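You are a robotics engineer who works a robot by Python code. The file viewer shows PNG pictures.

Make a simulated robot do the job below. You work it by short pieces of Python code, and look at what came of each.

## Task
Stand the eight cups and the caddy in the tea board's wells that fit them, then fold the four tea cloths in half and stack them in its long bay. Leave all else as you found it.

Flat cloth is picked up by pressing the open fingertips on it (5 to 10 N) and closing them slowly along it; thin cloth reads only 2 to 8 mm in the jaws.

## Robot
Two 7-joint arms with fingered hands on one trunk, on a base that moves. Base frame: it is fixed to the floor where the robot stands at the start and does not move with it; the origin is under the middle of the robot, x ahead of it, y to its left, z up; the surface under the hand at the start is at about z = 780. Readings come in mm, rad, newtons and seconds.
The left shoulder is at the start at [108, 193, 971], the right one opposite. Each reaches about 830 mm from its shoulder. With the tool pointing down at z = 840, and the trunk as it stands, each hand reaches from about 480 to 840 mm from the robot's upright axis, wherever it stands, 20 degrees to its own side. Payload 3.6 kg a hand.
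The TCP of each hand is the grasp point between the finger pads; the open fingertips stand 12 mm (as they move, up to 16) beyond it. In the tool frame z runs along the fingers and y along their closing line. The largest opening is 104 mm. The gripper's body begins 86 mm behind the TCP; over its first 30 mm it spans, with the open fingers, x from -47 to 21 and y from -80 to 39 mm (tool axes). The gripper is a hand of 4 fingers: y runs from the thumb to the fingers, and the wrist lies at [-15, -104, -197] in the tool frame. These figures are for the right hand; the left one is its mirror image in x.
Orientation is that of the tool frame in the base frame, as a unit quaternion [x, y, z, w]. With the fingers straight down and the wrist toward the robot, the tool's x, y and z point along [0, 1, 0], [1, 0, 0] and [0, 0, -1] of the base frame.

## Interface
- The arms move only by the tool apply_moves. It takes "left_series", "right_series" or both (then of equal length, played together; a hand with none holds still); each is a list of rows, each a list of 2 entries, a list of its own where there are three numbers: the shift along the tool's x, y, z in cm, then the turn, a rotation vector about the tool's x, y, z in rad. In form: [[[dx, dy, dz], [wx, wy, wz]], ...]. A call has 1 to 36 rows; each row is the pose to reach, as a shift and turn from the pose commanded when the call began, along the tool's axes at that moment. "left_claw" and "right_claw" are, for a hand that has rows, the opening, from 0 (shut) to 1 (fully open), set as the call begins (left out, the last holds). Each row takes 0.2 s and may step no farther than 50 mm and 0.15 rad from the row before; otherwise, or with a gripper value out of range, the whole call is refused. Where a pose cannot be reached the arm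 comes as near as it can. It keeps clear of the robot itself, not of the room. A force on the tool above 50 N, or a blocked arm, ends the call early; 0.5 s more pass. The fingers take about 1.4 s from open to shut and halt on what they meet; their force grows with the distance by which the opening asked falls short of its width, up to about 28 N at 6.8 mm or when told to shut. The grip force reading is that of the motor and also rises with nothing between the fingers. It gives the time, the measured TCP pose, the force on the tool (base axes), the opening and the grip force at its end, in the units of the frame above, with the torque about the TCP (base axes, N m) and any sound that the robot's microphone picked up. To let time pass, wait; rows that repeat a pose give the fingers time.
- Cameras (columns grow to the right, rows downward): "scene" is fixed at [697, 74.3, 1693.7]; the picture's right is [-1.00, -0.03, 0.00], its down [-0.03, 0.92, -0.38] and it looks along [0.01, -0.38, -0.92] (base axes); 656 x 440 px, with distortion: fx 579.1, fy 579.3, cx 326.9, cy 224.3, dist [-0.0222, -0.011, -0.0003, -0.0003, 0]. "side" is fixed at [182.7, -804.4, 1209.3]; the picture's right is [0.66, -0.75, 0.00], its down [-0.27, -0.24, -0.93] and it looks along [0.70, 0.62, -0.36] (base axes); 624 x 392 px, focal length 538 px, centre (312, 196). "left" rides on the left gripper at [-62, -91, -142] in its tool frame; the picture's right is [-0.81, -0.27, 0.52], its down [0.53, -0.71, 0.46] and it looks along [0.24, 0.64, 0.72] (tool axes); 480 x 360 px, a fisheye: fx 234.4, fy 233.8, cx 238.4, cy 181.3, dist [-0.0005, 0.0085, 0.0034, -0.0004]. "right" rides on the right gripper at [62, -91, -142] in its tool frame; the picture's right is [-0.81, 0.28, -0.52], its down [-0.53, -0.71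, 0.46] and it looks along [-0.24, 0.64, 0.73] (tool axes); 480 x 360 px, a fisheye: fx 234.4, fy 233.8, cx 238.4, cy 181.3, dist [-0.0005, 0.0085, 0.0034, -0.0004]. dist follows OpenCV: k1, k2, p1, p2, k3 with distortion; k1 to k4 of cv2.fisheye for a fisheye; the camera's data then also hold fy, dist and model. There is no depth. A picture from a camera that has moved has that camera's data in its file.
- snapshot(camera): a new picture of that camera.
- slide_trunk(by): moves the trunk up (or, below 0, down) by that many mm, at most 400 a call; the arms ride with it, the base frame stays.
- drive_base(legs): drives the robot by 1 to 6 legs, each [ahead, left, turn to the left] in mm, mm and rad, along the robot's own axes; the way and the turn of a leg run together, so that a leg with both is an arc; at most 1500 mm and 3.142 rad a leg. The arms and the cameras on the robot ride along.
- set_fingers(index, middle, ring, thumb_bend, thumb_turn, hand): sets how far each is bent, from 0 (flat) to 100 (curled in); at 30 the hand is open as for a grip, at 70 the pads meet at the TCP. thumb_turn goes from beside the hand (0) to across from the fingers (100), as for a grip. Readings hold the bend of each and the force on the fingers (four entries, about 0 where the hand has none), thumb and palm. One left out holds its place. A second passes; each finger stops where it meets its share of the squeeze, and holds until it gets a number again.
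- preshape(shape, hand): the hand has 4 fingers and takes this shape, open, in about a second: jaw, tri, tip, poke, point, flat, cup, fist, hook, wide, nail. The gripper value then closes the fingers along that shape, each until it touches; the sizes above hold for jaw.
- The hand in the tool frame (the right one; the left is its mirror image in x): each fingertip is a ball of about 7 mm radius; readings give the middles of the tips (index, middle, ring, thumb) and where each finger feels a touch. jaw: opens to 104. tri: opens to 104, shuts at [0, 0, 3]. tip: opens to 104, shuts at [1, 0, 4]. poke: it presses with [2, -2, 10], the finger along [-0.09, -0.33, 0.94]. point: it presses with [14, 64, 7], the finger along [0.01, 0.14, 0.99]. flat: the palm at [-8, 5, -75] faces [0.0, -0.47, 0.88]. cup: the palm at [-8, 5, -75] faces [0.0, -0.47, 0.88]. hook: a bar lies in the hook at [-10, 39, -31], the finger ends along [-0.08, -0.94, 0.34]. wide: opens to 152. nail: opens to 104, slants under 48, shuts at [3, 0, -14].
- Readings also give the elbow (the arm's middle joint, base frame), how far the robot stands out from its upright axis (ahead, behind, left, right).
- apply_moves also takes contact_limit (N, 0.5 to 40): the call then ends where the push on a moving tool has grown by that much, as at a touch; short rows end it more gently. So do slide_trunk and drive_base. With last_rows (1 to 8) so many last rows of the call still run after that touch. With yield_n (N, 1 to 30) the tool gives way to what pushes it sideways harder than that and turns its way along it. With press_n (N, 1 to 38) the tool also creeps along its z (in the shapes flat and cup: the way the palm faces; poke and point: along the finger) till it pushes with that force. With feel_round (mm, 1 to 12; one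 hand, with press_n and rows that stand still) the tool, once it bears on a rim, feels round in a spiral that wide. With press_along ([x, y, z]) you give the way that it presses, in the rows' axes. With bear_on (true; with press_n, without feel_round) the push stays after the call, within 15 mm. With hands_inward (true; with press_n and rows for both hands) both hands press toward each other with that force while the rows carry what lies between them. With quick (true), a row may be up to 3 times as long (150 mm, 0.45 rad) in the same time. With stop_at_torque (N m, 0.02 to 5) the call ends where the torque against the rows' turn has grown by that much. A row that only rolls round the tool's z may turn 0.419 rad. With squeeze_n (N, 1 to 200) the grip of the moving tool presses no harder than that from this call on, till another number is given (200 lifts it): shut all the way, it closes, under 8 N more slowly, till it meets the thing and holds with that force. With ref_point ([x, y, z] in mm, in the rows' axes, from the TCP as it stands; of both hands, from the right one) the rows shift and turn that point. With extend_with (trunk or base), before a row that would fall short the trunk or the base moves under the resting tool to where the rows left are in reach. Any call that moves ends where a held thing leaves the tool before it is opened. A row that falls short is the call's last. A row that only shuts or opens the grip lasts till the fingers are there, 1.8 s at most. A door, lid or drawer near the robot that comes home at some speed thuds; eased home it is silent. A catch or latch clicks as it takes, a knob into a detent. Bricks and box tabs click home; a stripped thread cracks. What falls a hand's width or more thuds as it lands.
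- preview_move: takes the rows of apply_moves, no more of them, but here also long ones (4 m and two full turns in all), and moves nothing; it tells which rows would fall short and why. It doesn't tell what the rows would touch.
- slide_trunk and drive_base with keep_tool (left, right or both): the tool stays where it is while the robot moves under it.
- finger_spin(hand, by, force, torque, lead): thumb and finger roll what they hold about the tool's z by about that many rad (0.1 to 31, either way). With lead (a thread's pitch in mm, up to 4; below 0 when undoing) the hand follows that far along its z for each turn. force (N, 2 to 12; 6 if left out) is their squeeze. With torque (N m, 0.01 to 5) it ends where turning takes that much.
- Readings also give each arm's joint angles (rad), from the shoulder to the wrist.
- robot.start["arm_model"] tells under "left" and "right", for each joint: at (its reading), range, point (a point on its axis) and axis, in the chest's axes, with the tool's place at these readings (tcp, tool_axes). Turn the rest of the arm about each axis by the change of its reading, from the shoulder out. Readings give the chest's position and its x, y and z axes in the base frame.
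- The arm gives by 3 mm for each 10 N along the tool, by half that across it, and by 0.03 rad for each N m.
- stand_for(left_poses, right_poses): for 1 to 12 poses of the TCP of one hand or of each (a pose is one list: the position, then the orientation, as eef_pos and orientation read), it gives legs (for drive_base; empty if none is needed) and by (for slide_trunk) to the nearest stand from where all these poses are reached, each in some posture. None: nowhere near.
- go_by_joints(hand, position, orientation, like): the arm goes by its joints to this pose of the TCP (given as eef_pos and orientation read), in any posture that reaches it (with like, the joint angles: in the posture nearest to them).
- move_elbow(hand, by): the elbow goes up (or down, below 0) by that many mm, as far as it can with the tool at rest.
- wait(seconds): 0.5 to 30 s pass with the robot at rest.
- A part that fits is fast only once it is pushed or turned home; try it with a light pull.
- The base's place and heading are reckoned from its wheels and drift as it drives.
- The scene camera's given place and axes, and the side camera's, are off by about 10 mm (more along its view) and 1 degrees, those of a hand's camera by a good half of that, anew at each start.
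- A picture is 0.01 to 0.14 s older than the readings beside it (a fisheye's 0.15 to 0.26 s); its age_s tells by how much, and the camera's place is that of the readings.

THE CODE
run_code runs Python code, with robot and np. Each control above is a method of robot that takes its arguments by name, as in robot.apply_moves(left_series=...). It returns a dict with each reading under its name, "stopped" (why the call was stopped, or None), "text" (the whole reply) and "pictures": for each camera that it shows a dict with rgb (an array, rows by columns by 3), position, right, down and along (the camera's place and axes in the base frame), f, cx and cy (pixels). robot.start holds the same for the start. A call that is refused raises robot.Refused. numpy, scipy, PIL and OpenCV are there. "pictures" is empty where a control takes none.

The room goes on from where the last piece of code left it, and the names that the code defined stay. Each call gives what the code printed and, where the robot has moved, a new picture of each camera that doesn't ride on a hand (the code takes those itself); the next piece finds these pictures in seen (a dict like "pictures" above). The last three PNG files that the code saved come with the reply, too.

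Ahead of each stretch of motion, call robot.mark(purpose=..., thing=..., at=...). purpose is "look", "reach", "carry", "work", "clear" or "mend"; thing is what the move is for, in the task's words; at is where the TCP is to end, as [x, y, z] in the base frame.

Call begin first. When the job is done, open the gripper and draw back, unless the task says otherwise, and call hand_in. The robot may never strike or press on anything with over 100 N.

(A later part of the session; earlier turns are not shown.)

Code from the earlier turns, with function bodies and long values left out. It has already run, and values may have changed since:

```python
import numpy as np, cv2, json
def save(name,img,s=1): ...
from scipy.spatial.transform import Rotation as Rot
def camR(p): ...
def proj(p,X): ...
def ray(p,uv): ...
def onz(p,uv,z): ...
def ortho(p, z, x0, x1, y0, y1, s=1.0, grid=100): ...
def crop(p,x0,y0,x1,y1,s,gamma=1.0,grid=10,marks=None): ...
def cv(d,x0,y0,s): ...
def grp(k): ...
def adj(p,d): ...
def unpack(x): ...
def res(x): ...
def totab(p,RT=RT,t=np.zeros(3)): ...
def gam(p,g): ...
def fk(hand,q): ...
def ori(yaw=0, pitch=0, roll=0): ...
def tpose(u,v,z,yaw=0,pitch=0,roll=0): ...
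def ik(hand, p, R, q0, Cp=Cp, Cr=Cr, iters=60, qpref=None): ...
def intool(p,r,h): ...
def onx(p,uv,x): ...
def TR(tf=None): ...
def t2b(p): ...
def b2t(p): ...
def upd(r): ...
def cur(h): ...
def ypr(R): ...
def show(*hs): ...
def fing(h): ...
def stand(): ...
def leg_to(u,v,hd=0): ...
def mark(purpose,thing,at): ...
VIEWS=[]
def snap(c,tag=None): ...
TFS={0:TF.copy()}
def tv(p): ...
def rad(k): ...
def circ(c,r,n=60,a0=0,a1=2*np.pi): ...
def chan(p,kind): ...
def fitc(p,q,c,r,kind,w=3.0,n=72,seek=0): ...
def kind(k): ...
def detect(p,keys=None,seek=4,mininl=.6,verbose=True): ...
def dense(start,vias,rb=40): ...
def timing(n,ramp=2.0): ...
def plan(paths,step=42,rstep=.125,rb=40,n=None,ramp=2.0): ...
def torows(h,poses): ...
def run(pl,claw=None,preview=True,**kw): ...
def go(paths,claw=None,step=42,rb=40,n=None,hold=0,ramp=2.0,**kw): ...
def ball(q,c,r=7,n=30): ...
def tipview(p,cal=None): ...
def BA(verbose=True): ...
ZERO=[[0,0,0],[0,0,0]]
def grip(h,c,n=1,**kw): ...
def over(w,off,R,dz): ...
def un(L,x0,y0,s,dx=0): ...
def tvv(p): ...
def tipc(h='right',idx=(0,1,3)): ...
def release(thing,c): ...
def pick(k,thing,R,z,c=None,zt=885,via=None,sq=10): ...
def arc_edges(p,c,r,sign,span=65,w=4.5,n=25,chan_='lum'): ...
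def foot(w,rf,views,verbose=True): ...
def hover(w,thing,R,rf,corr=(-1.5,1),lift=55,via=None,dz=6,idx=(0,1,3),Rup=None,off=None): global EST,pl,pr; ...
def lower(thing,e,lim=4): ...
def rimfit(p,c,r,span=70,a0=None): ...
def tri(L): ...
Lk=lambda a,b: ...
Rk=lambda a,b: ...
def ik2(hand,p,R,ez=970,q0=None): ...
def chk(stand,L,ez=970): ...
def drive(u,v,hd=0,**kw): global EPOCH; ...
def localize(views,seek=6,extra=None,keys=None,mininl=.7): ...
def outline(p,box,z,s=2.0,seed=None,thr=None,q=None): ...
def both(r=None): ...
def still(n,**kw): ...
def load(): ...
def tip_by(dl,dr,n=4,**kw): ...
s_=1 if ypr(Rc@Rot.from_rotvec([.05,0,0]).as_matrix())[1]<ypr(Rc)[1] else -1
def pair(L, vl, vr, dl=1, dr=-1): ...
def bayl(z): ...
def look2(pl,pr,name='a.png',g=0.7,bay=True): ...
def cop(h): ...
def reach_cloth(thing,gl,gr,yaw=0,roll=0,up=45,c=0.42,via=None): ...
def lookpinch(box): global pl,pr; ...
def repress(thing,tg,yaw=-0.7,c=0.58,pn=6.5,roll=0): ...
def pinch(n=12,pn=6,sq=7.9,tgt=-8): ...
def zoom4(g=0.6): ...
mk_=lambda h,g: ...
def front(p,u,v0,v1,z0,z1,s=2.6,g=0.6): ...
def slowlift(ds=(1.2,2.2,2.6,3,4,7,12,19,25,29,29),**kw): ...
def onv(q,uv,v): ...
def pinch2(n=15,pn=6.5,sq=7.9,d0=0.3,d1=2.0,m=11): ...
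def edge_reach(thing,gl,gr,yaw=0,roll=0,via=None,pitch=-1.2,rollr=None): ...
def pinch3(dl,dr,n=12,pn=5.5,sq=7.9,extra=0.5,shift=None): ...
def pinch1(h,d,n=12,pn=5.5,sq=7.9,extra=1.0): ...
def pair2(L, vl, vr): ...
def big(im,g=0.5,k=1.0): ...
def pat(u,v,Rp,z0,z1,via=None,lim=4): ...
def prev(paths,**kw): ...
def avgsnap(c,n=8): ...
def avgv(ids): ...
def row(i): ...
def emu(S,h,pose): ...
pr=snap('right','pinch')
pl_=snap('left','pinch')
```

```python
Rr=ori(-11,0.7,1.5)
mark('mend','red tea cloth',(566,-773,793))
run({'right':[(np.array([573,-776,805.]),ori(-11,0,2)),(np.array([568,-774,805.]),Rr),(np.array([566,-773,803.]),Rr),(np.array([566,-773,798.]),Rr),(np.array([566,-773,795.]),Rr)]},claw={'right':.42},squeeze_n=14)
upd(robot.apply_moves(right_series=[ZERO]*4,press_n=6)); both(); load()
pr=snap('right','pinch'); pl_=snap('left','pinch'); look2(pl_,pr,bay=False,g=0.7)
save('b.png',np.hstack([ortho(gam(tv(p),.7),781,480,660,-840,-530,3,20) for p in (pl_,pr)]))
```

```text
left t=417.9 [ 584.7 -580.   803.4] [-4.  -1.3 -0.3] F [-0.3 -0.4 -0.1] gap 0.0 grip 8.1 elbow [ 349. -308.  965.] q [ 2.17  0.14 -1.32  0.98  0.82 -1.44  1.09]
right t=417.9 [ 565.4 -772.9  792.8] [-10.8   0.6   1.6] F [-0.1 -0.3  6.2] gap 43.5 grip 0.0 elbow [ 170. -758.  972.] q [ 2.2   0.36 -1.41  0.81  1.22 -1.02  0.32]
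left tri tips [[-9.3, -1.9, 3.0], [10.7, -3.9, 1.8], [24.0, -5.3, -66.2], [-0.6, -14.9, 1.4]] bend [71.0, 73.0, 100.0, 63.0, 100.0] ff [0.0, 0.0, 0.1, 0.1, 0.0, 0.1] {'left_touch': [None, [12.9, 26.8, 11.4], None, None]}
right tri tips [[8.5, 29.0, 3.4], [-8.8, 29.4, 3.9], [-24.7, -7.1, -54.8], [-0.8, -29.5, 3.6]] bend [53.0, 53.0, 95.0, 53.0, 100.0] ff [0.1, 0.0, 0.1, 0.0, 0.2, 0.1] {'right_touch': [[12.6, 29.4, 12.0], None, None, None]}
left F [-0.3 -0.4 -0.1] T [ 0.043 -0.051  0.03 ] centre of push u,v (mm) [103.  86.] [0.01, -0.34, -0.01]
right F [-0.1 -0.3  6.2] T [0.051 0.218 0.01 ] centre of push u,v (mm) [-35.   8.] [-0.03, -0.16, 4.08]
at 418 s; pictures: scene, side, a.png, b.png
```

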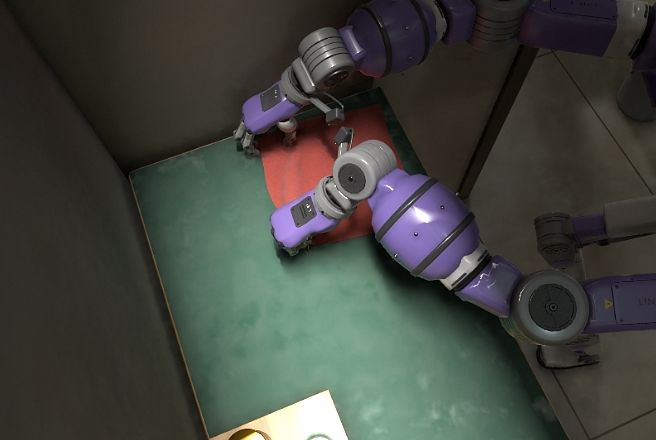

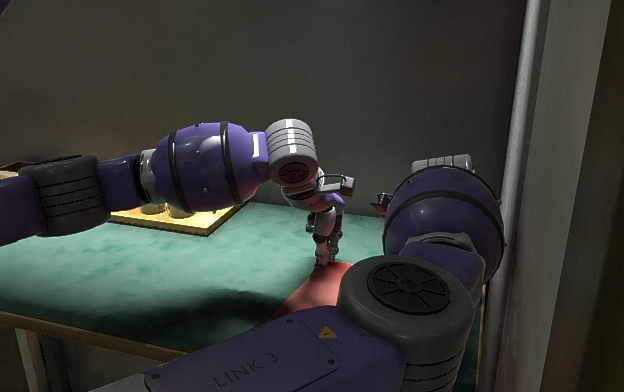

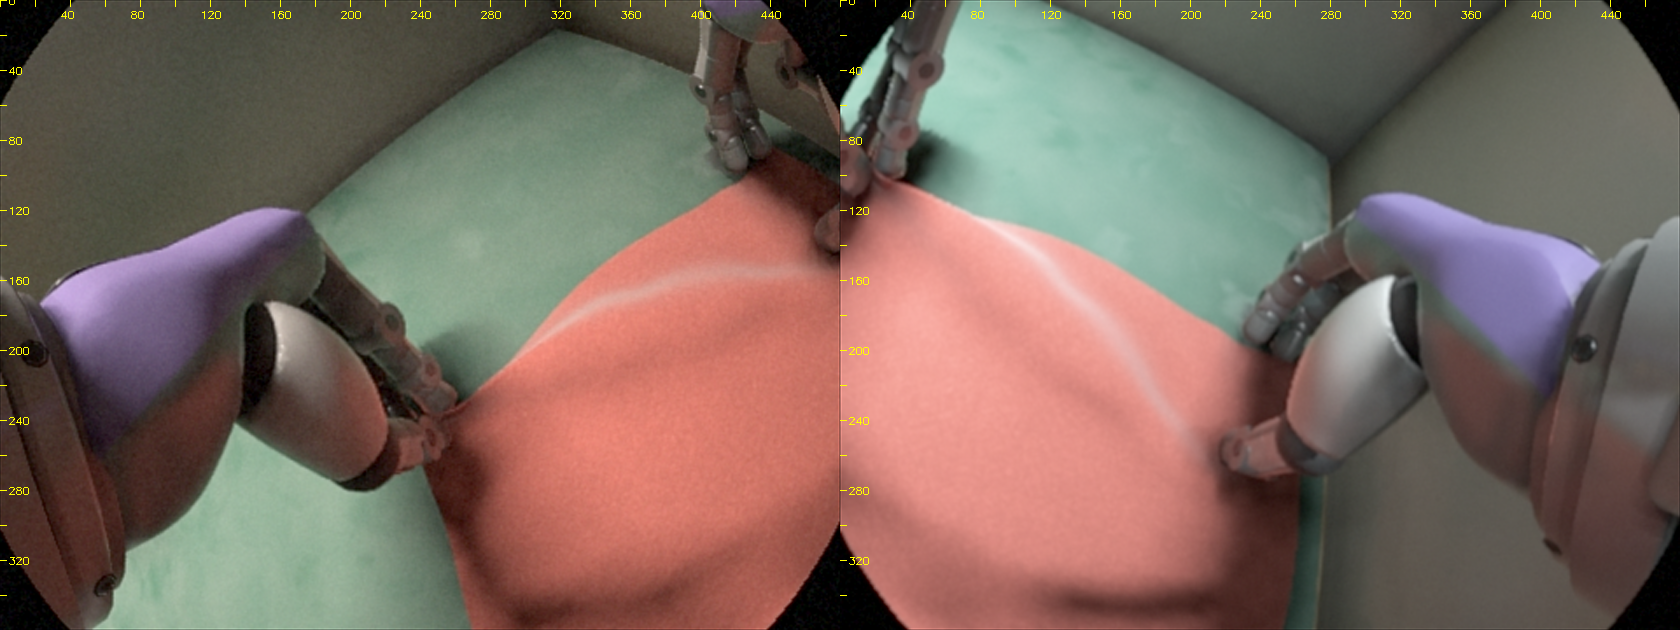

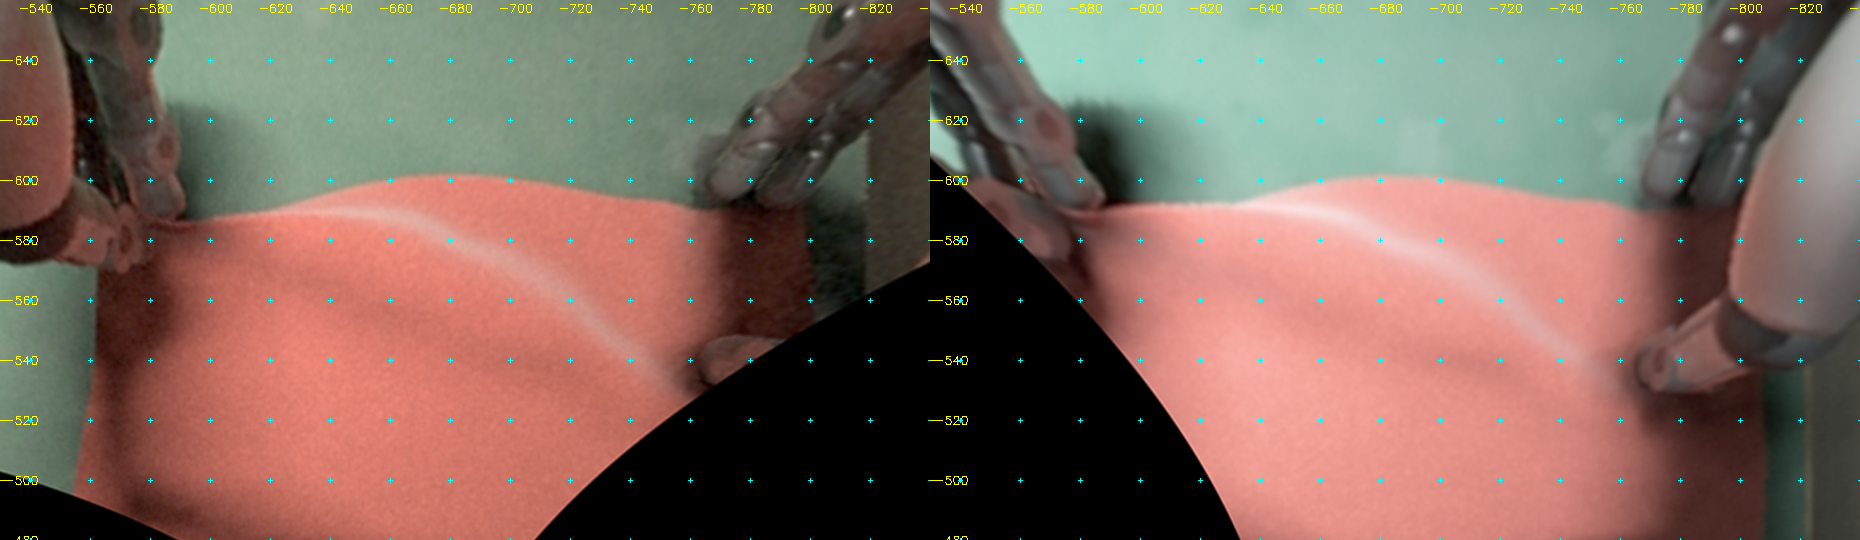

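```python
mark('mend','red tea cloth',(566,-773,804))
pinch1('right',0.8,n=12,pn=5.5,sq=7.9,extra=1.2)
p0,Rc=cur('right')
run({'right':[(p0+[0.3*max(0,d-3),0.2*max(0,d-3),d],Rc) for d in (1.2,2.2,2.6,3,4,7,11,13,13)]},preview=False); both()
pr=snap('right','pinch'); pl_=snap('left','pinch'); look2(pl_,pr,bay=False,g=0.7)
save('b.png',np.hstack([ortho(gam(tv(p),.7),781,480,660,-840,-530,3,20) for p in (pl_,pr)]))
```

```text
left t=420.8 [ 584.9 -580.   803.4] [-4.  -1.3 -0.3] F [-0.2 -0.5  0.1] gap 0.0 grip 8.0 elbow [ 349. -308.  965.] q [ 2.17  0.14 -1.32  0.98  0.82 -1.44  1.09]
right t=420.8 [ 566.1 -772.9  791.6] [-10.8  -1.1   1.8] F [ 0.6 -0.1  3.7] gap 2.4 grip 7.6 elbow [ 178. -749.  974.] q [ 2.21  0.33 -1.4   0.74  1.24 -1.04  0.27]
left tri tips [[-9.3, -1.9, 3.0], [10.7, -3.9, 1.8], [24.0, -5.3, -66.2], [-0.6, -14.9, 1.4]] bend [71.0, 73.0, 100.0, 63.0, 100.0] ff [0.0, 0.0, 0.0, 0.1, 0.1, 0.1] {'left_touch': [None, [12.9, 26.8, 11.4], None, None]}
right tri tips [[8.4, -2.1, 2.9], [-9.7, -2.6, 1.5], [-24.9, -6.1, -61.7], [1.6, -14.3, 2.0]] bend [72.0, 73.0, 99.0, 63.0, 100.0] ff [0.0, 0.0, 0.0, 0.0, 0.0, 0.1] {'right_touch': [[12.6, 29.4, 12.0], None, None, None]}
left F [-0.2 -0.5  0.1] T [ 0.064 -0.028  0.03 ] centre of push u,v (mm) [ 56. 128.] [-0.08, -0.42, 0.05]
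right F [ 0.6 -0.1  3.7] T [ 0.053  0.021 -0.01 ] centre of push u,v (mm) [-6. 14.] [1.57, 0.17, 4.11]
left t=422.8 [ 585.  -580.2  803.2] [-4.  -1.2 -0.4] F [-0.4 -0.2  0. ] gap 0.0 grip 7.7 elbow [ 349. -308.  965.] q [ 2.17  0.14 -1.32  0.98  0.82 -1.44  1.09]
right t=422.8 [ 568.7 -771.2  801.8] [-11.   -1.2   1.7] F [-0.2 -0.5 -0.2] gap 0.8 grip 7.7 elbow [ 181. -744.  980.] q [ 2.22  0.31 -1.4   0.71  1.25 -1.06  0.26]
left tri tips [[-9.3, -1.9, 3.0], [10.7, -3.9, 1.8], [24.0, -5.3, -66.2], [-0.6, -14.9, 1.4]] bend [71.0, 73.0, 100.0, 63.0, 100.0] ff [0.0, 0.0, 0.0, 0.0, 0.0, 0.0] {'left_touch': [None, [12.9, 26.8, 11.4], None, None]}
right tri tips [[8.4, -2.1, 2.9], [-9.7, -2.6, 1.5], [-24.9, -4.2, -66.7], [1.6, -14.3, 2.0]] bend [72.0, 73.0, 100.0, 63.0, 100.0] ff [0.0, 0.1, 0.0, 0.0, 0.0, 0.1] {'right_touch': [[12.6, 29.4, 12.0], None, None, None]}
at 423 s; pictures: scene, side, a.png, b.png
```

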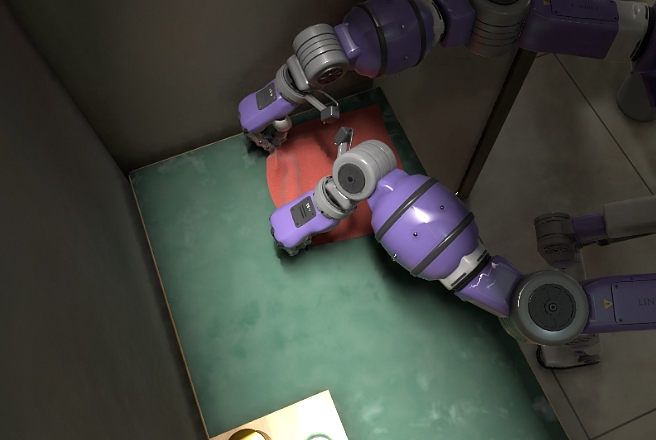

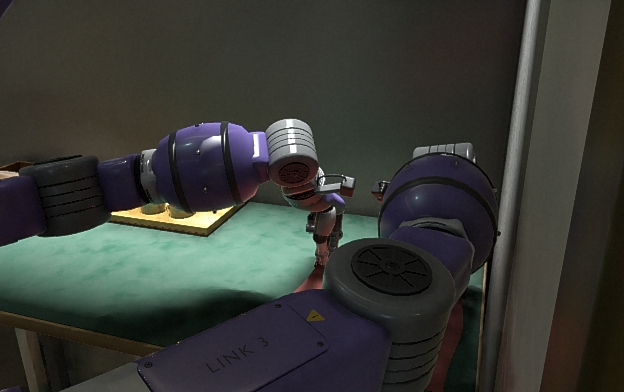

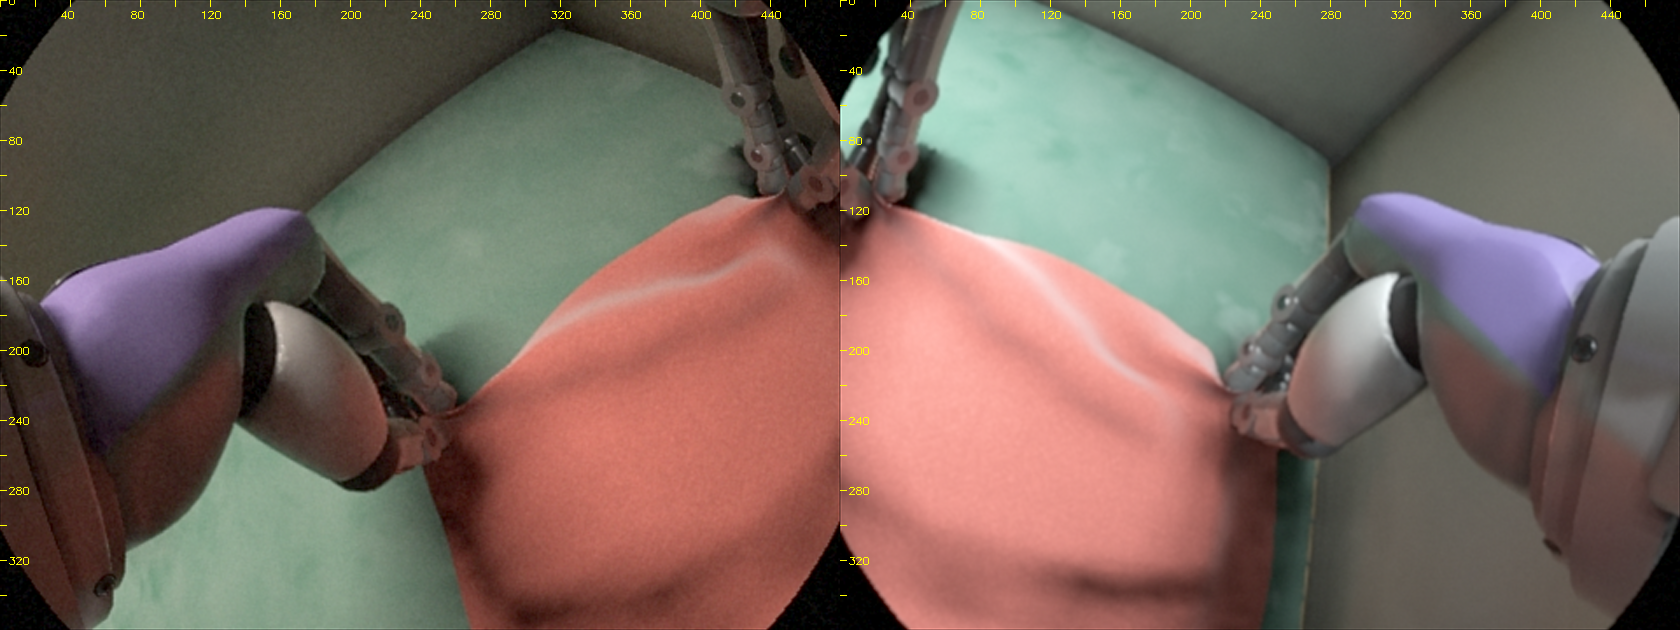

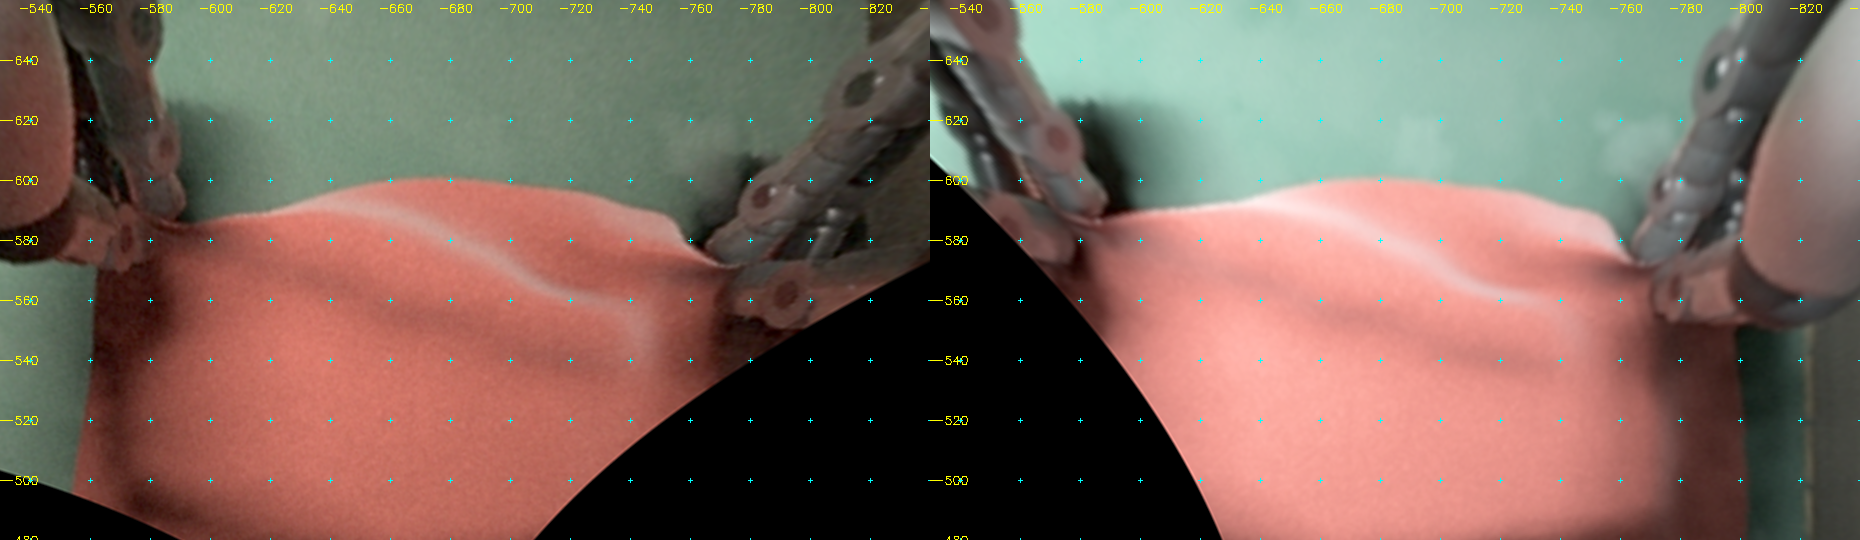

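```python
su,sv,sh=stand(); Rs=Rot.from_euler('z',sh).as_matrix(); hd=np.degrees(sh)
def rel(x,y,z): return Rs@np.array([x,y,z],float)+[su,sv,0]
Lf,Rf=rel(640,219,1050),rel(640,28,1050); print(Lf.round(0),Rf.round(0))
P={'left':[(np.array([585,-574,850.]),ori(-5,1,0),30),(np.array([578,-553,950.]),ori(-8,6,0),50),(np.array([568,-515,1040.]),ori(-12,10,0),60),(Lf,ori(hd,12,0))],
   'right':[(np.array([572,-764.5,850.]),ori(-11,1,2),30),(np.array([562,-743,950.]),ori(-13,6,2),50),(np.array([538,-703,1040.]),ori(-16,10,1),60),(Rf,ori(hd,12,0))]}
pl2=plan(P,step=26,ramp=3); d=[np.linalg.norm(a[0]-b[0]) for a,b in zip(pl2['left'],pl2['right'])]; print(np.round(d,0))
S=(su,sv,hd)
chk(S,[('right',(*pl2['right'][i][0].round(0),-11-i*.4,min(12,i*.9),1)) for i in (3,6,9,12,15,len(d)-1)],1030)
```

```text
[ 558. -379. 1050.] [ 491. -558. 1050.]
[192. 191. 191. 190. 190. 190. 189. 188. 188. 186. 185. 184. 185. 186.
 188. 189. 190. 191.]
(np.float64(-118.22871317523621), np.float64(-361.55861350232044), np.float64(-20.40692041809305))
   right (np.float64(570.0), np.float64(-760.0), np.float64(872.0), -12.2, 2.7, 1) err 0.0 elbow [ 169. -755. 1030.] wrist [ 457. -747. 1064.] [ 2.46  0.34 -1.68  0.82  1.47 -1.03  0.4 ]
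   right (np.float64(561.0), np.float64(-742.0), np.float64(945.0), -13.4, 5.4, 1) err 0.0 elbow [ 170. -754. 1030.] wrist [ 439. -725. 1132.] [ 2.43  0.33 -1.28  0.9   1.15 -1.27  0.43]
   right (np.float64(544.0), np.float64(-713.0), np.float64(1013.0), -14.6, 8.1, 1) err 0.0 elbow [ 180. -738. 1030.] wrist [ 414. -691. 1194.] [ 2.39  0.26 -0.92  0.98  0.87 -1.51  0.44]
   right (np.float64(521.0), np.float64(-650.0), np.float64(1044.0), -15.8, 10.8, 1) err 0.0 elbow [ 188. -724. 1030.] wrist [ 384. -624. 1218.] [ 2.39  0.2  -0.86  1.18  0.77 -1.68  0.6 ]
   right (np.float64(498.0), np.float64(-580.0), np.float64(1048.0), -17.0, 12, 1) err 0.0 elbow [ 199. -701. 1030.] wrist [ 358. -550. 1219.] [ 2.39  0.12 -0.87  1.34  0.72 -1.8   0.78]
   right (np.float64(491.0), np.float64(-558.0), np.float64(1050.0), -17.8, 12, 1) err 0.0 elbow [ 205. -686. 1030.] wrist [ 351. -526. 1221.] [ 2.39  0.07 -0.86  1.35  0.69 -1.86  0.82]
at 423 s; pictures: none, as the robot has not moved
```

```python
def two(c,ang,s=190.5):
    d=np.array([-np.sin(np.radians(ang)),np.cos(np.radians(ang)),0])*s/2; c=np.array(c,float); return c+d,c-d
WP=[((585,-657,845),-4,(-5,1,0),(-12,1,2),25),((583,-620,945),-7,(-9,6,0),(-14,6,2),50),((566,-570,1038),-13,(-14,11,0),(-17,11,1),50),((Lf+Rf)/2,hd,(hd,14,0),(hd,14,0),0)]
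P={'left':[],'right':[]}
for c,a,ol,or_,b in WP:
    l,r_=two(c,a); P['left'].append((l,ori(*ol))+((b,) if b else ())); P['right'].append((r_,ori(*or_))+((b,) if b else ()))
pl2=plan(P,step=26,ramp=3); d=[np.linalg.norm(a[0]-b[0]) for a,b in zip(pl2['left'],pl2['right'])]; print(np.round(d,0))
mark('carry','red tea cloth',Rf)
run(pl2); both()
pr=snap('right','hang'); pl_=snap('left','hang'); look2(pl_,pr,bay=False,g=0.7)
```

```text
[192. 191. 190. 190. 189. 189. 188. 187. 187. 186. 185. 185. 186. 188.
 189. 190. 191.]
left t=426.6 [ 559.6 -378.6 1049.6] [-20.2  13.7   0.3] F [-0.2  0.1 -0.2] gap 0.0 grip 7.5 elbow [ 338. -101. 1040.] q [ 2.43  0.79 -1.04  1.63  1.1  -1.58  0.71]
right t=426.6 [ 491.3 -558.4 1050.9] [-20.1  13.6  -0.1] F [ 0.2 -0.3 -0.4] gap 0.8 grip 8.0 elbow [ 163. -719. 1111.] q [ 2.66  0.25 -1.37  1.42  1.11 -1.57  1.12]
left tri tips [[-9.3, -1.9, 3.0], [10.7, -3.9, 1.8], [24.0, -5.3, -66.2], [-0.6, -14.9, 1.4]] bend [71.0, 73.0, 100.0, 63.0, 100.0] ff [0.0, 0.0, 0.1, 0.0, 0.0, 0.1] {'left_touch': [None, [12.9, 26.8, 11.4], None, None]}
right tri tips [[8.4, -2.1, 2.9], [-9.7, -2.6, 1.5], [-24.9, -4.2, -66.7], [1.6, -14.3, 2.0]] bend [72.0, 73.0, 100.0, 63.0, 100.0] ff [0.1, 0.1, 0.0, 0.0, 0.0, 0.1] {'right_touch': [[12.6, 29.4, 12.0], None, None, None]}
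at 428 s; pictures: scene, side, a.png
```

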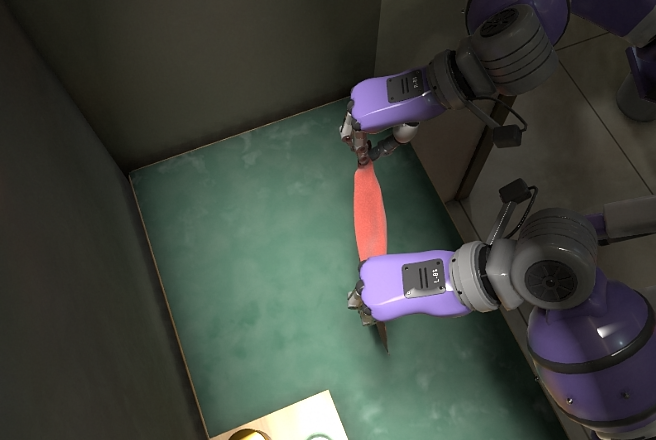

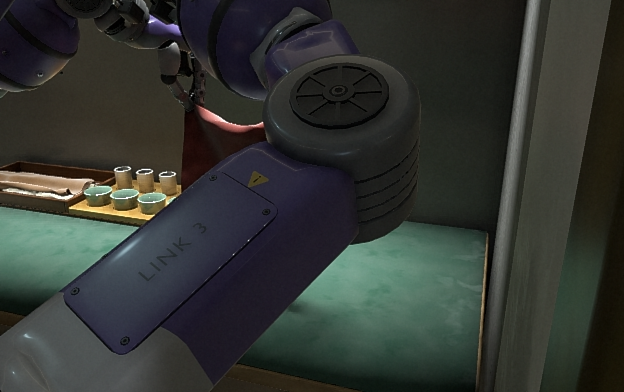

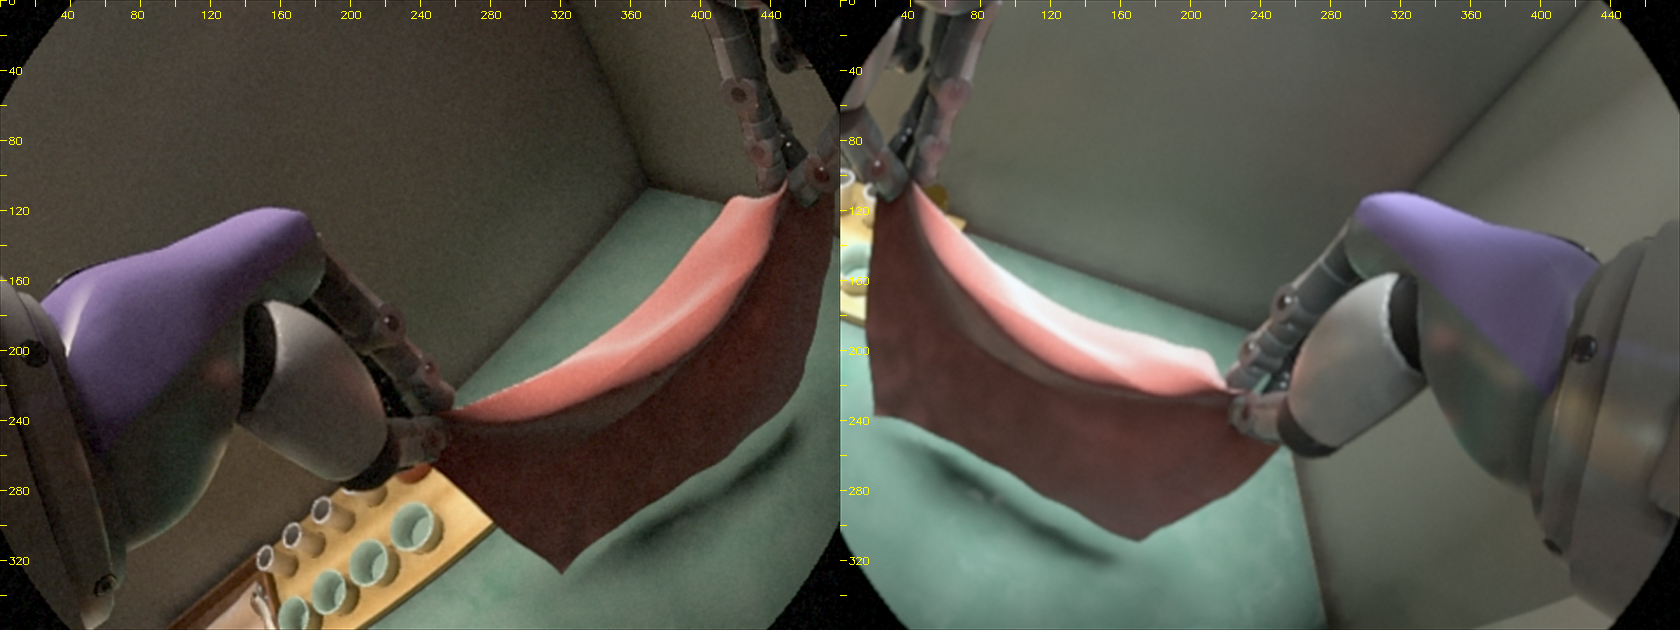

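```python
print('left corner',tri([(pl_,(321,327)),(pr,(21,237))]).round(0),'right corner',tri([(pl_,(458,212)),(pr,(171,308))]).round(0))
mark('carry','red tea cloth',(590,34,1050))
r=drive(-48,6,0); print(r['stopped']); both()
pr=snap('right','hang'); pl_=snap('left','hang'); look2(pl_,pr,bay=True,g=0.7)
save('b.png',np.hstack([ortho(gam(tv(p),.7),787,450,850,-250,400,1.4,50) for p in (pl_,pr)]))
```

```text
left corner [ 545. -345.  796.] right corner [ 473. -579.  860.]
stand [-4.6394e+01  1.4362e+01 -8.0000e-03]
None
left t=431.9 [ 597.   223.4 1049.6] [-0.6 13.5  0.3] F [ 0.2 -0.1 -0.2] gap 0.0 grip 7.9 elbow [ 294.  408. 1040.] q [ 2.43  0.79 -1.04  1.63  1.11 -1.58  0.7 ]
right t=431.9 [ 595.1   31.8 1050.6] [-0.  14.1 -0. ] F [ 0.1 -0.2 -0.2] gap 0.6 grip 8.0 elbow [ 341. -231. 1110.] q [ 2.66  0.25 -1.37  1.43  1.1  -1.57  1.12]
left tri tips [[-9.3, -1.9, 3.0], [10.7, -3.9, 1.8], [24.0, -5.3, -66.2], [-0.6, -14.9, 1.4]] bend [71.0, 73.0, 100.0, 63.0, 100.0] ff [0.0, 0.0, 0.0, 0.0, 0.0, 0.0] {'left_touch': [None, [12.9, 26.8, 11.4], None, None]}
right tri tips [[8.4, -2.1, 2.9], [-9.7, -2.6, 1.5], [-24.9, -4.2, -66.7], [1.6, -14.3, 2.0]] bend [72.0, 73.0, 100.0, 63.0, 100.0] ff [0.1, 0.0, 0.0, 0.1, 0.0, 0.0] {'right_touch': [[12.6, 29.4, 12.0], None, None, None]}
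at 433 s; pictures: scene, side, a.png, b.png
```

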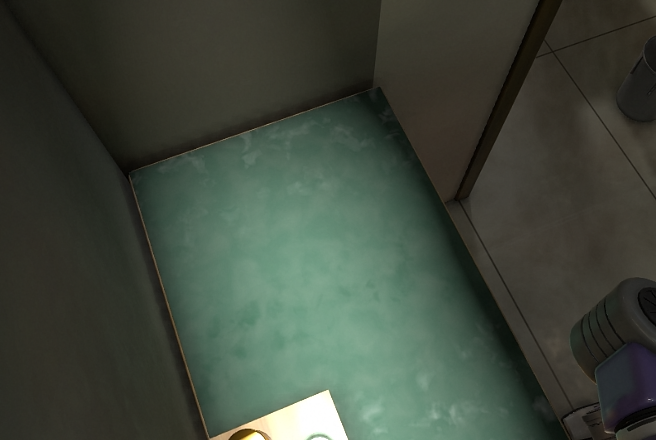

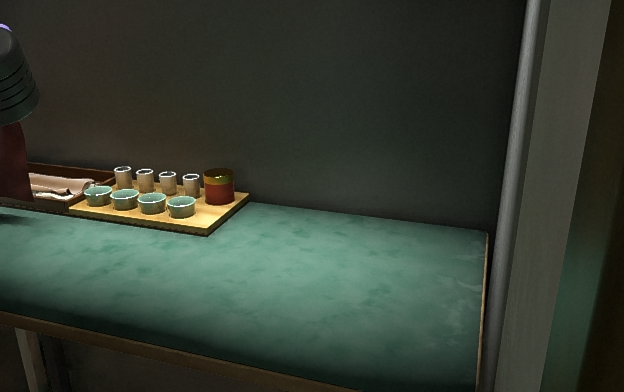

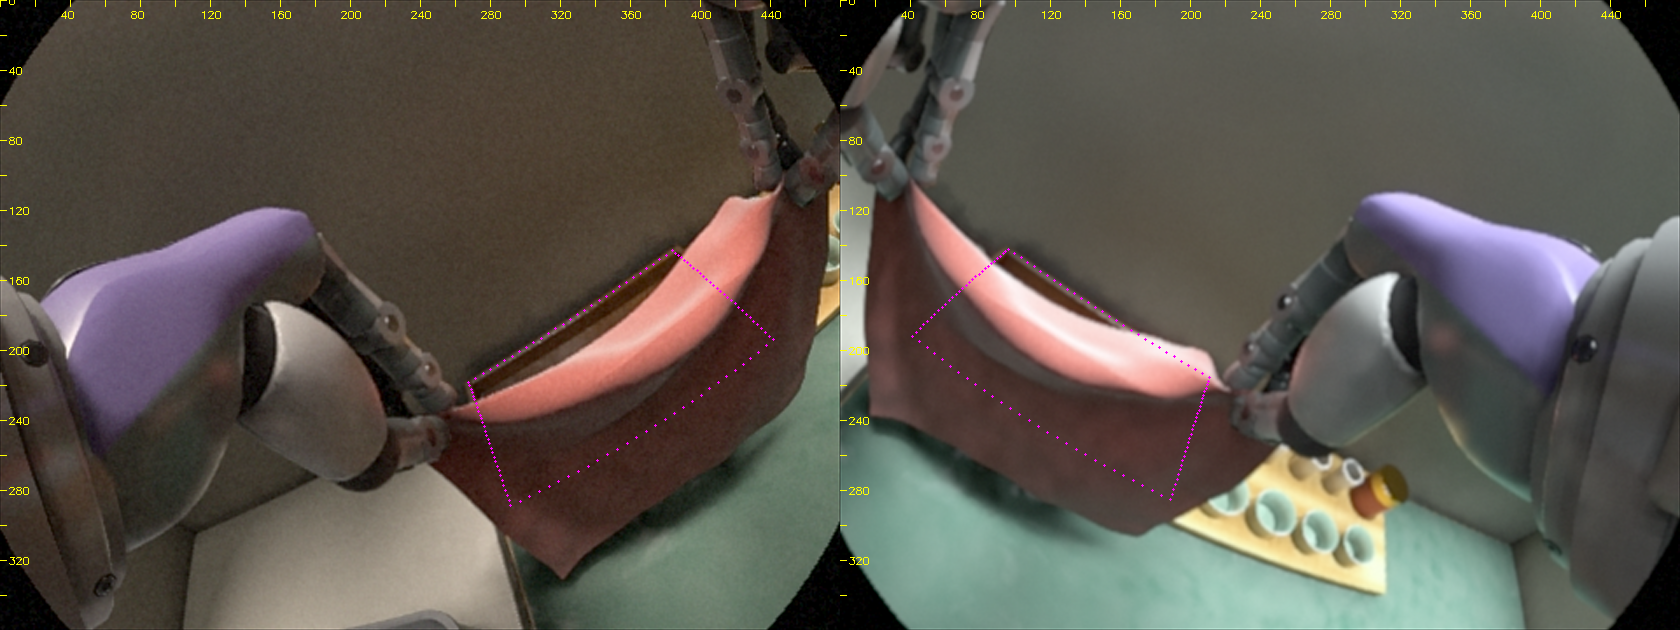

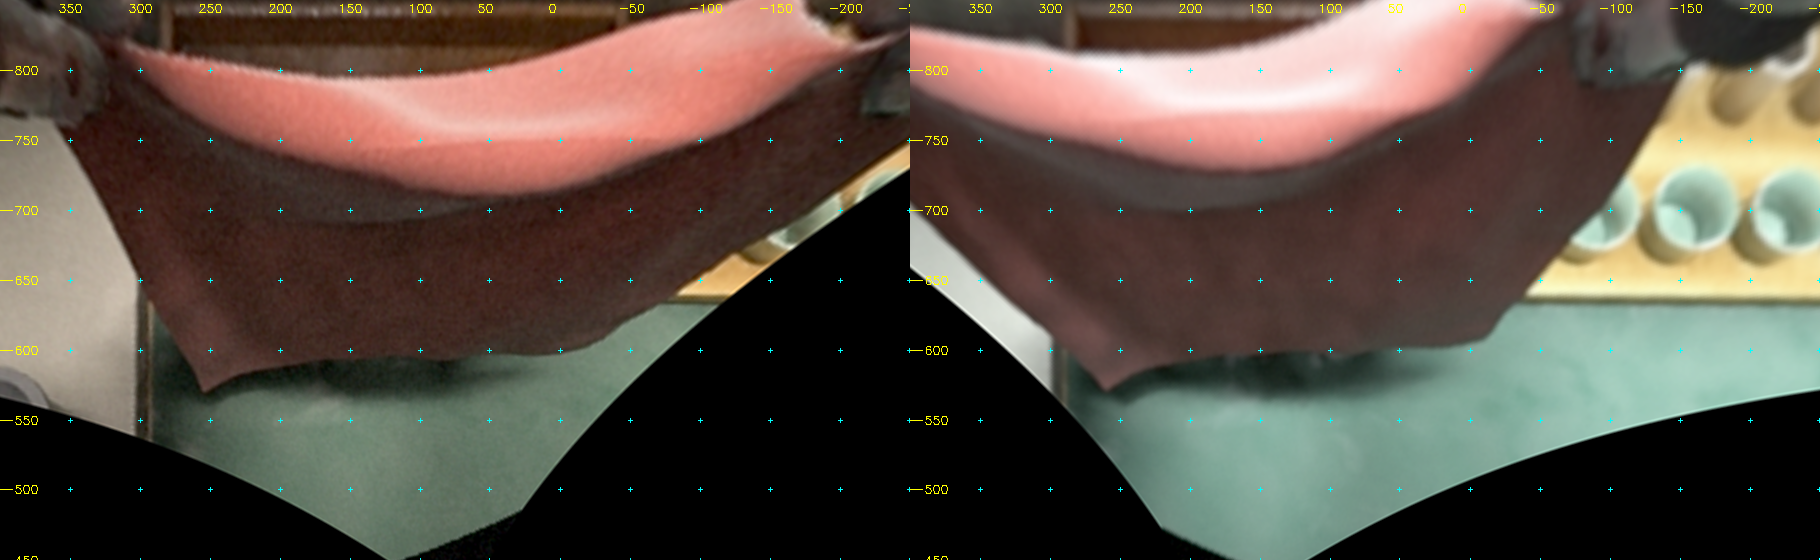

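```python
mark('work','red tea cloth',(578,31,815))
go(pair2([(613,611,1042,1042,14,10),(607,605,1027,1028,14,10),(566,564,1007,1008,12,30),(520,519,964,965,9,30),(482,481,923,924,6,15),(466,465,903,904,5,8),(480,479,896,897,3,15),(520,519,886,886,-1,25),(556,555,860,860,-6,25),(579,578,818,818,-11)],225,30),step=20,ramp=2.5)
both()
pr=snap('right','fold'); pl_=snap('left','fold'); look2(pl_,pr,bay=False,g=0.7)
save('b.png',np.hstack([ortho(gam(tv(p),.7),781,430,660,-40,290,2.5,50) for p in (pl_,pr)]))
pd=avgsnap('side',4); save('c.png',crop(pd,0,150,110,260,8,0.6,10,None))
```

```text
left t=437.2 [578.7 225.7 818.3] [ -0.  -10.8   0.1] F [ 0.  -0.2  0.5] gap 0.0 grip 8.0 elbow [293. 415. 958.] q [ 2.09  0.82 -1.19  1.62  1.16 -1.5   0.74]
right t=437.2 [577.3  31.1 818. ] [  0.1 -11.   -0.1] F [ 0.3 -0.3  0.3] gap 0.6 grip 8.7 elbow [ 369. -233. 1001.] q [ 2.3   0.26 -1.49  1.41  1.19 -1.48  1.14]
left tri tips [[-9.3, -1.9, 3.0], [10.7, -3.9, 1.8], [24.0, -5.3, -66.2], [-0.8, -14.0, 2.3]] bend [71.0, 73.0, 100.0, 63.0, 100.0] ff [0.0, 0.1, 0.1, 0.0, 0.0, 0.1] {'left_touch': [None, [12.9, 26.8, 11.4], None, None]}
right tri tips [[8.4, -2.1, 2.9], [-9.7, -2.6, 1.5], [-24.9, -4.2, -66.7], [1.6, -14.3, 2.0]] bend [72.0, 73.0, 100.0, 63.0, 100.0] ff [0.0, 0.1, 0.0, 0.0, 0.1, 0.0] {'right_touch': [[12.6, 29.4, 12.0], None, None, None]}
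at 437 s; pictures: scene, side, a.png, b.png, c.png
```

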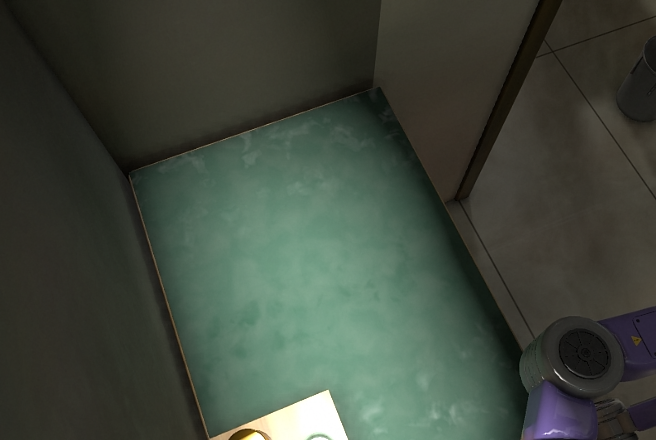

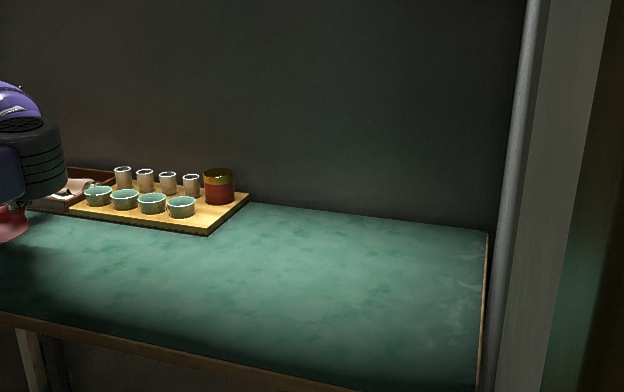

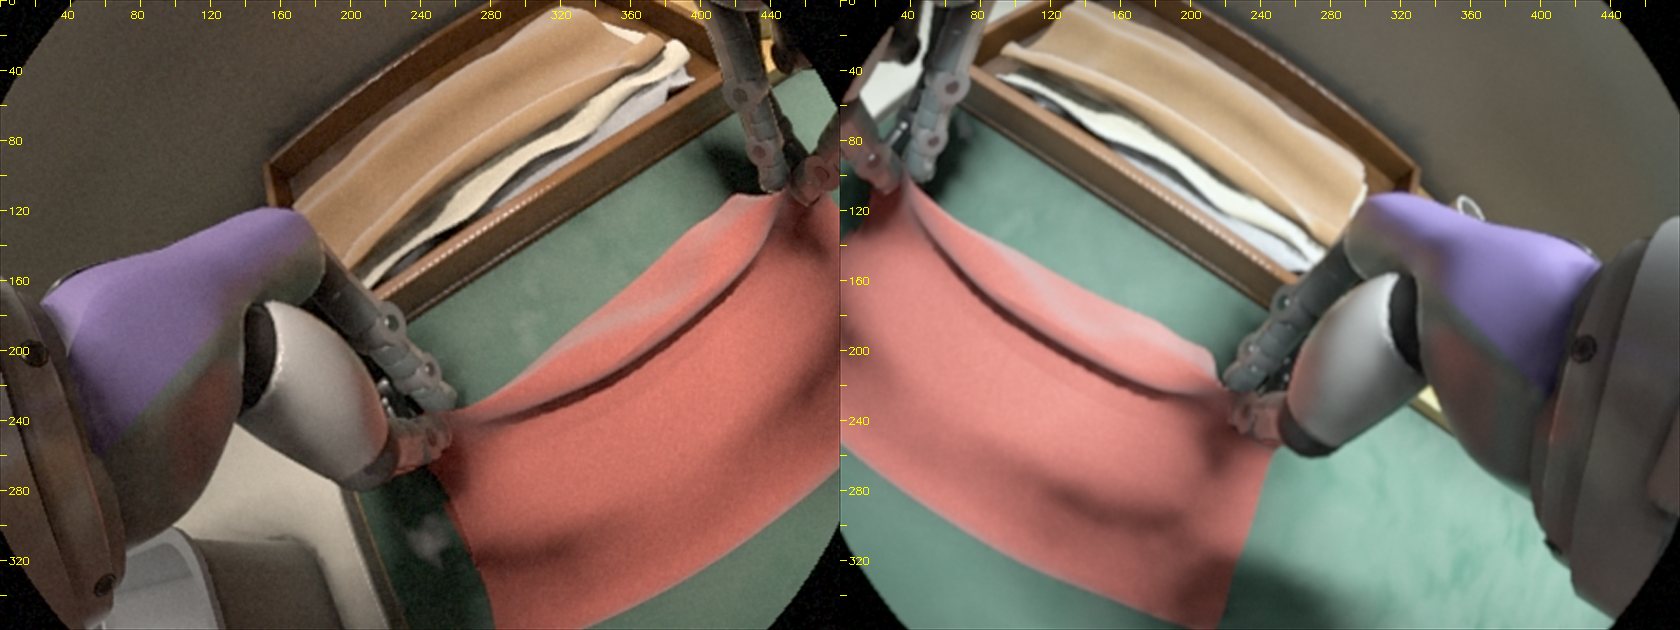

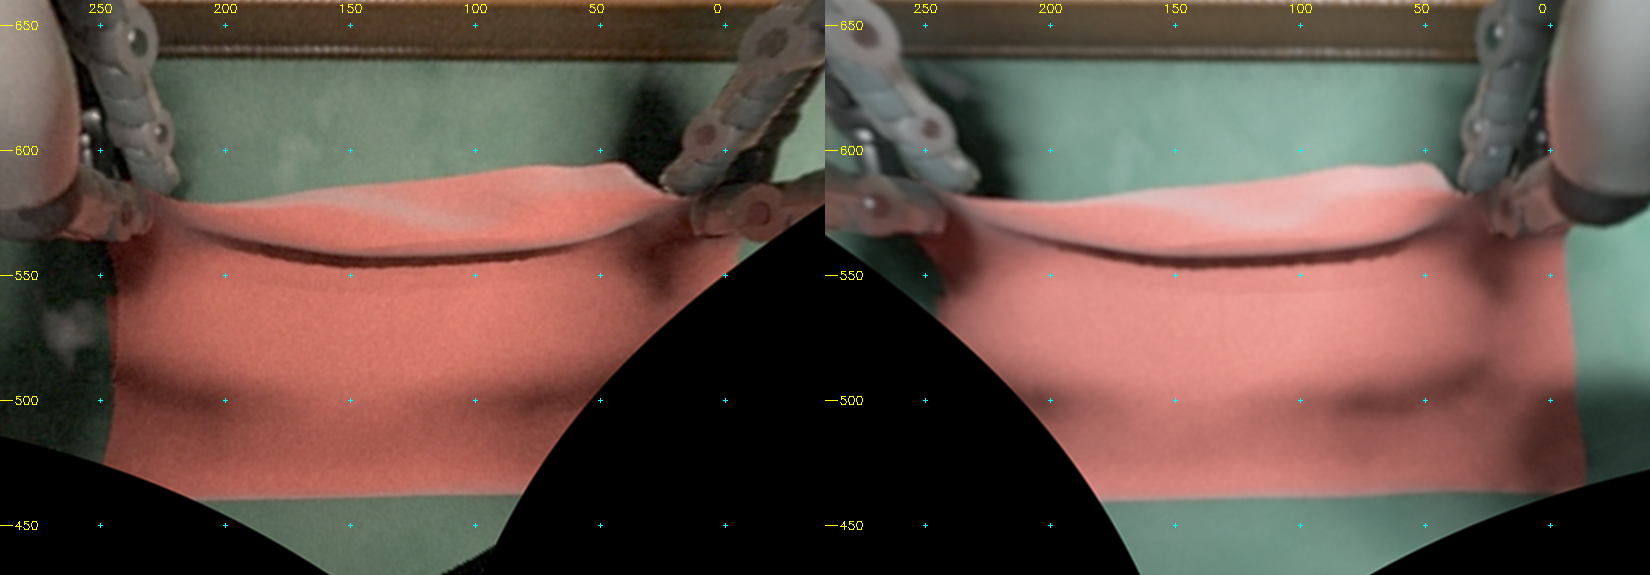

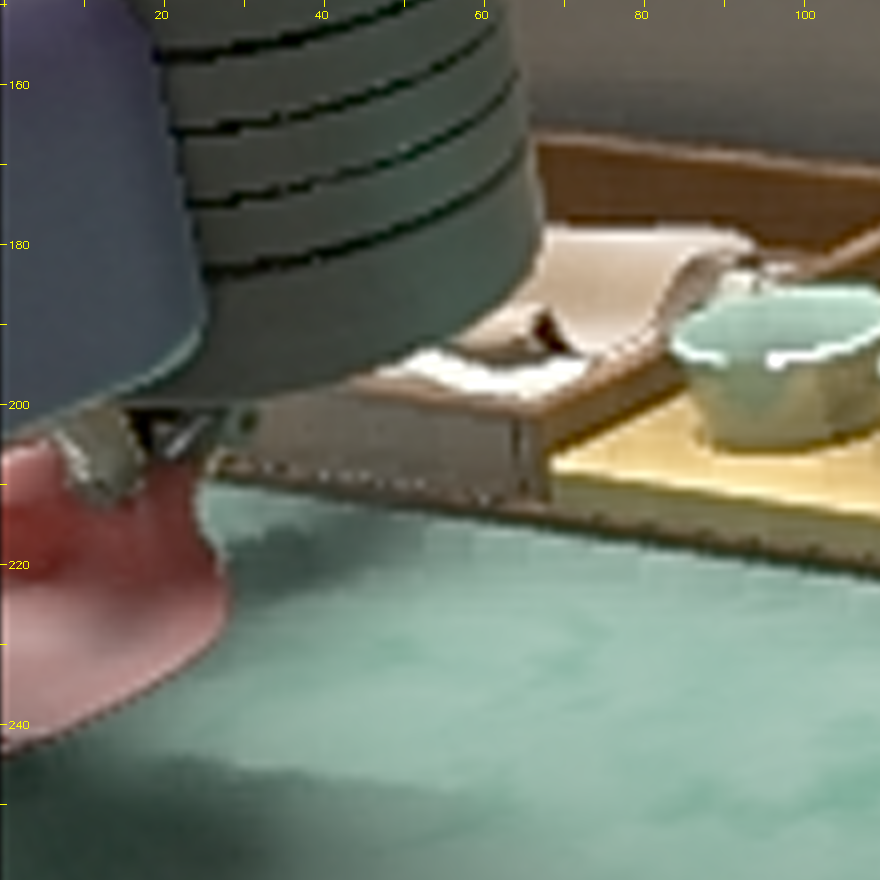

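```python
pd=avgsnap('side',8)
q=tvv(pd)
for uv in[(25,206),(24,213),(27,220),(28,225),(26,230),(15,237),(0,243)]: print(uv,onv(q,np.array(uv,float),-3).round(0))
pl_=avgsnap('left',6); pr=avgsnap('right',6)
def enh(p,x0,y0,x1,y1,s):
    im=crop(p,x0,y0,x1,y1,s,0.6,20,None).astype(float); b=cv2.GaussianBlur(im,(0,0),18); return np.clip(b+2.5*(im-b),0,255).astype(np.uint8)
save('a.png',np.hstack([enh(pl_,220,200,380,360,5.5),enh(pr,120,200,280,360,5.5)]))
save('b.png',np.hstack([enh(pr,0,80,140,280,4.5),enh(pl_,340,80,480,280,4.5)]))
save('c.png',crop(pd,0,190,60,255,14,0.6,10,None))
```

```text
(25, 206) [567.  -3. 827.]
(24, 213) [561.  -3. 815.]
(27, 220) [565.  -3. 799.]
(28, 225) [564.  -3. 789.]
(26, 230) [558.  -3. 781.]
(15, 237) [531.  -3. 779.]
(0, 243) [498.  -3. 782.]
at 437 s; pictures: a.png, b.png, c.png
```

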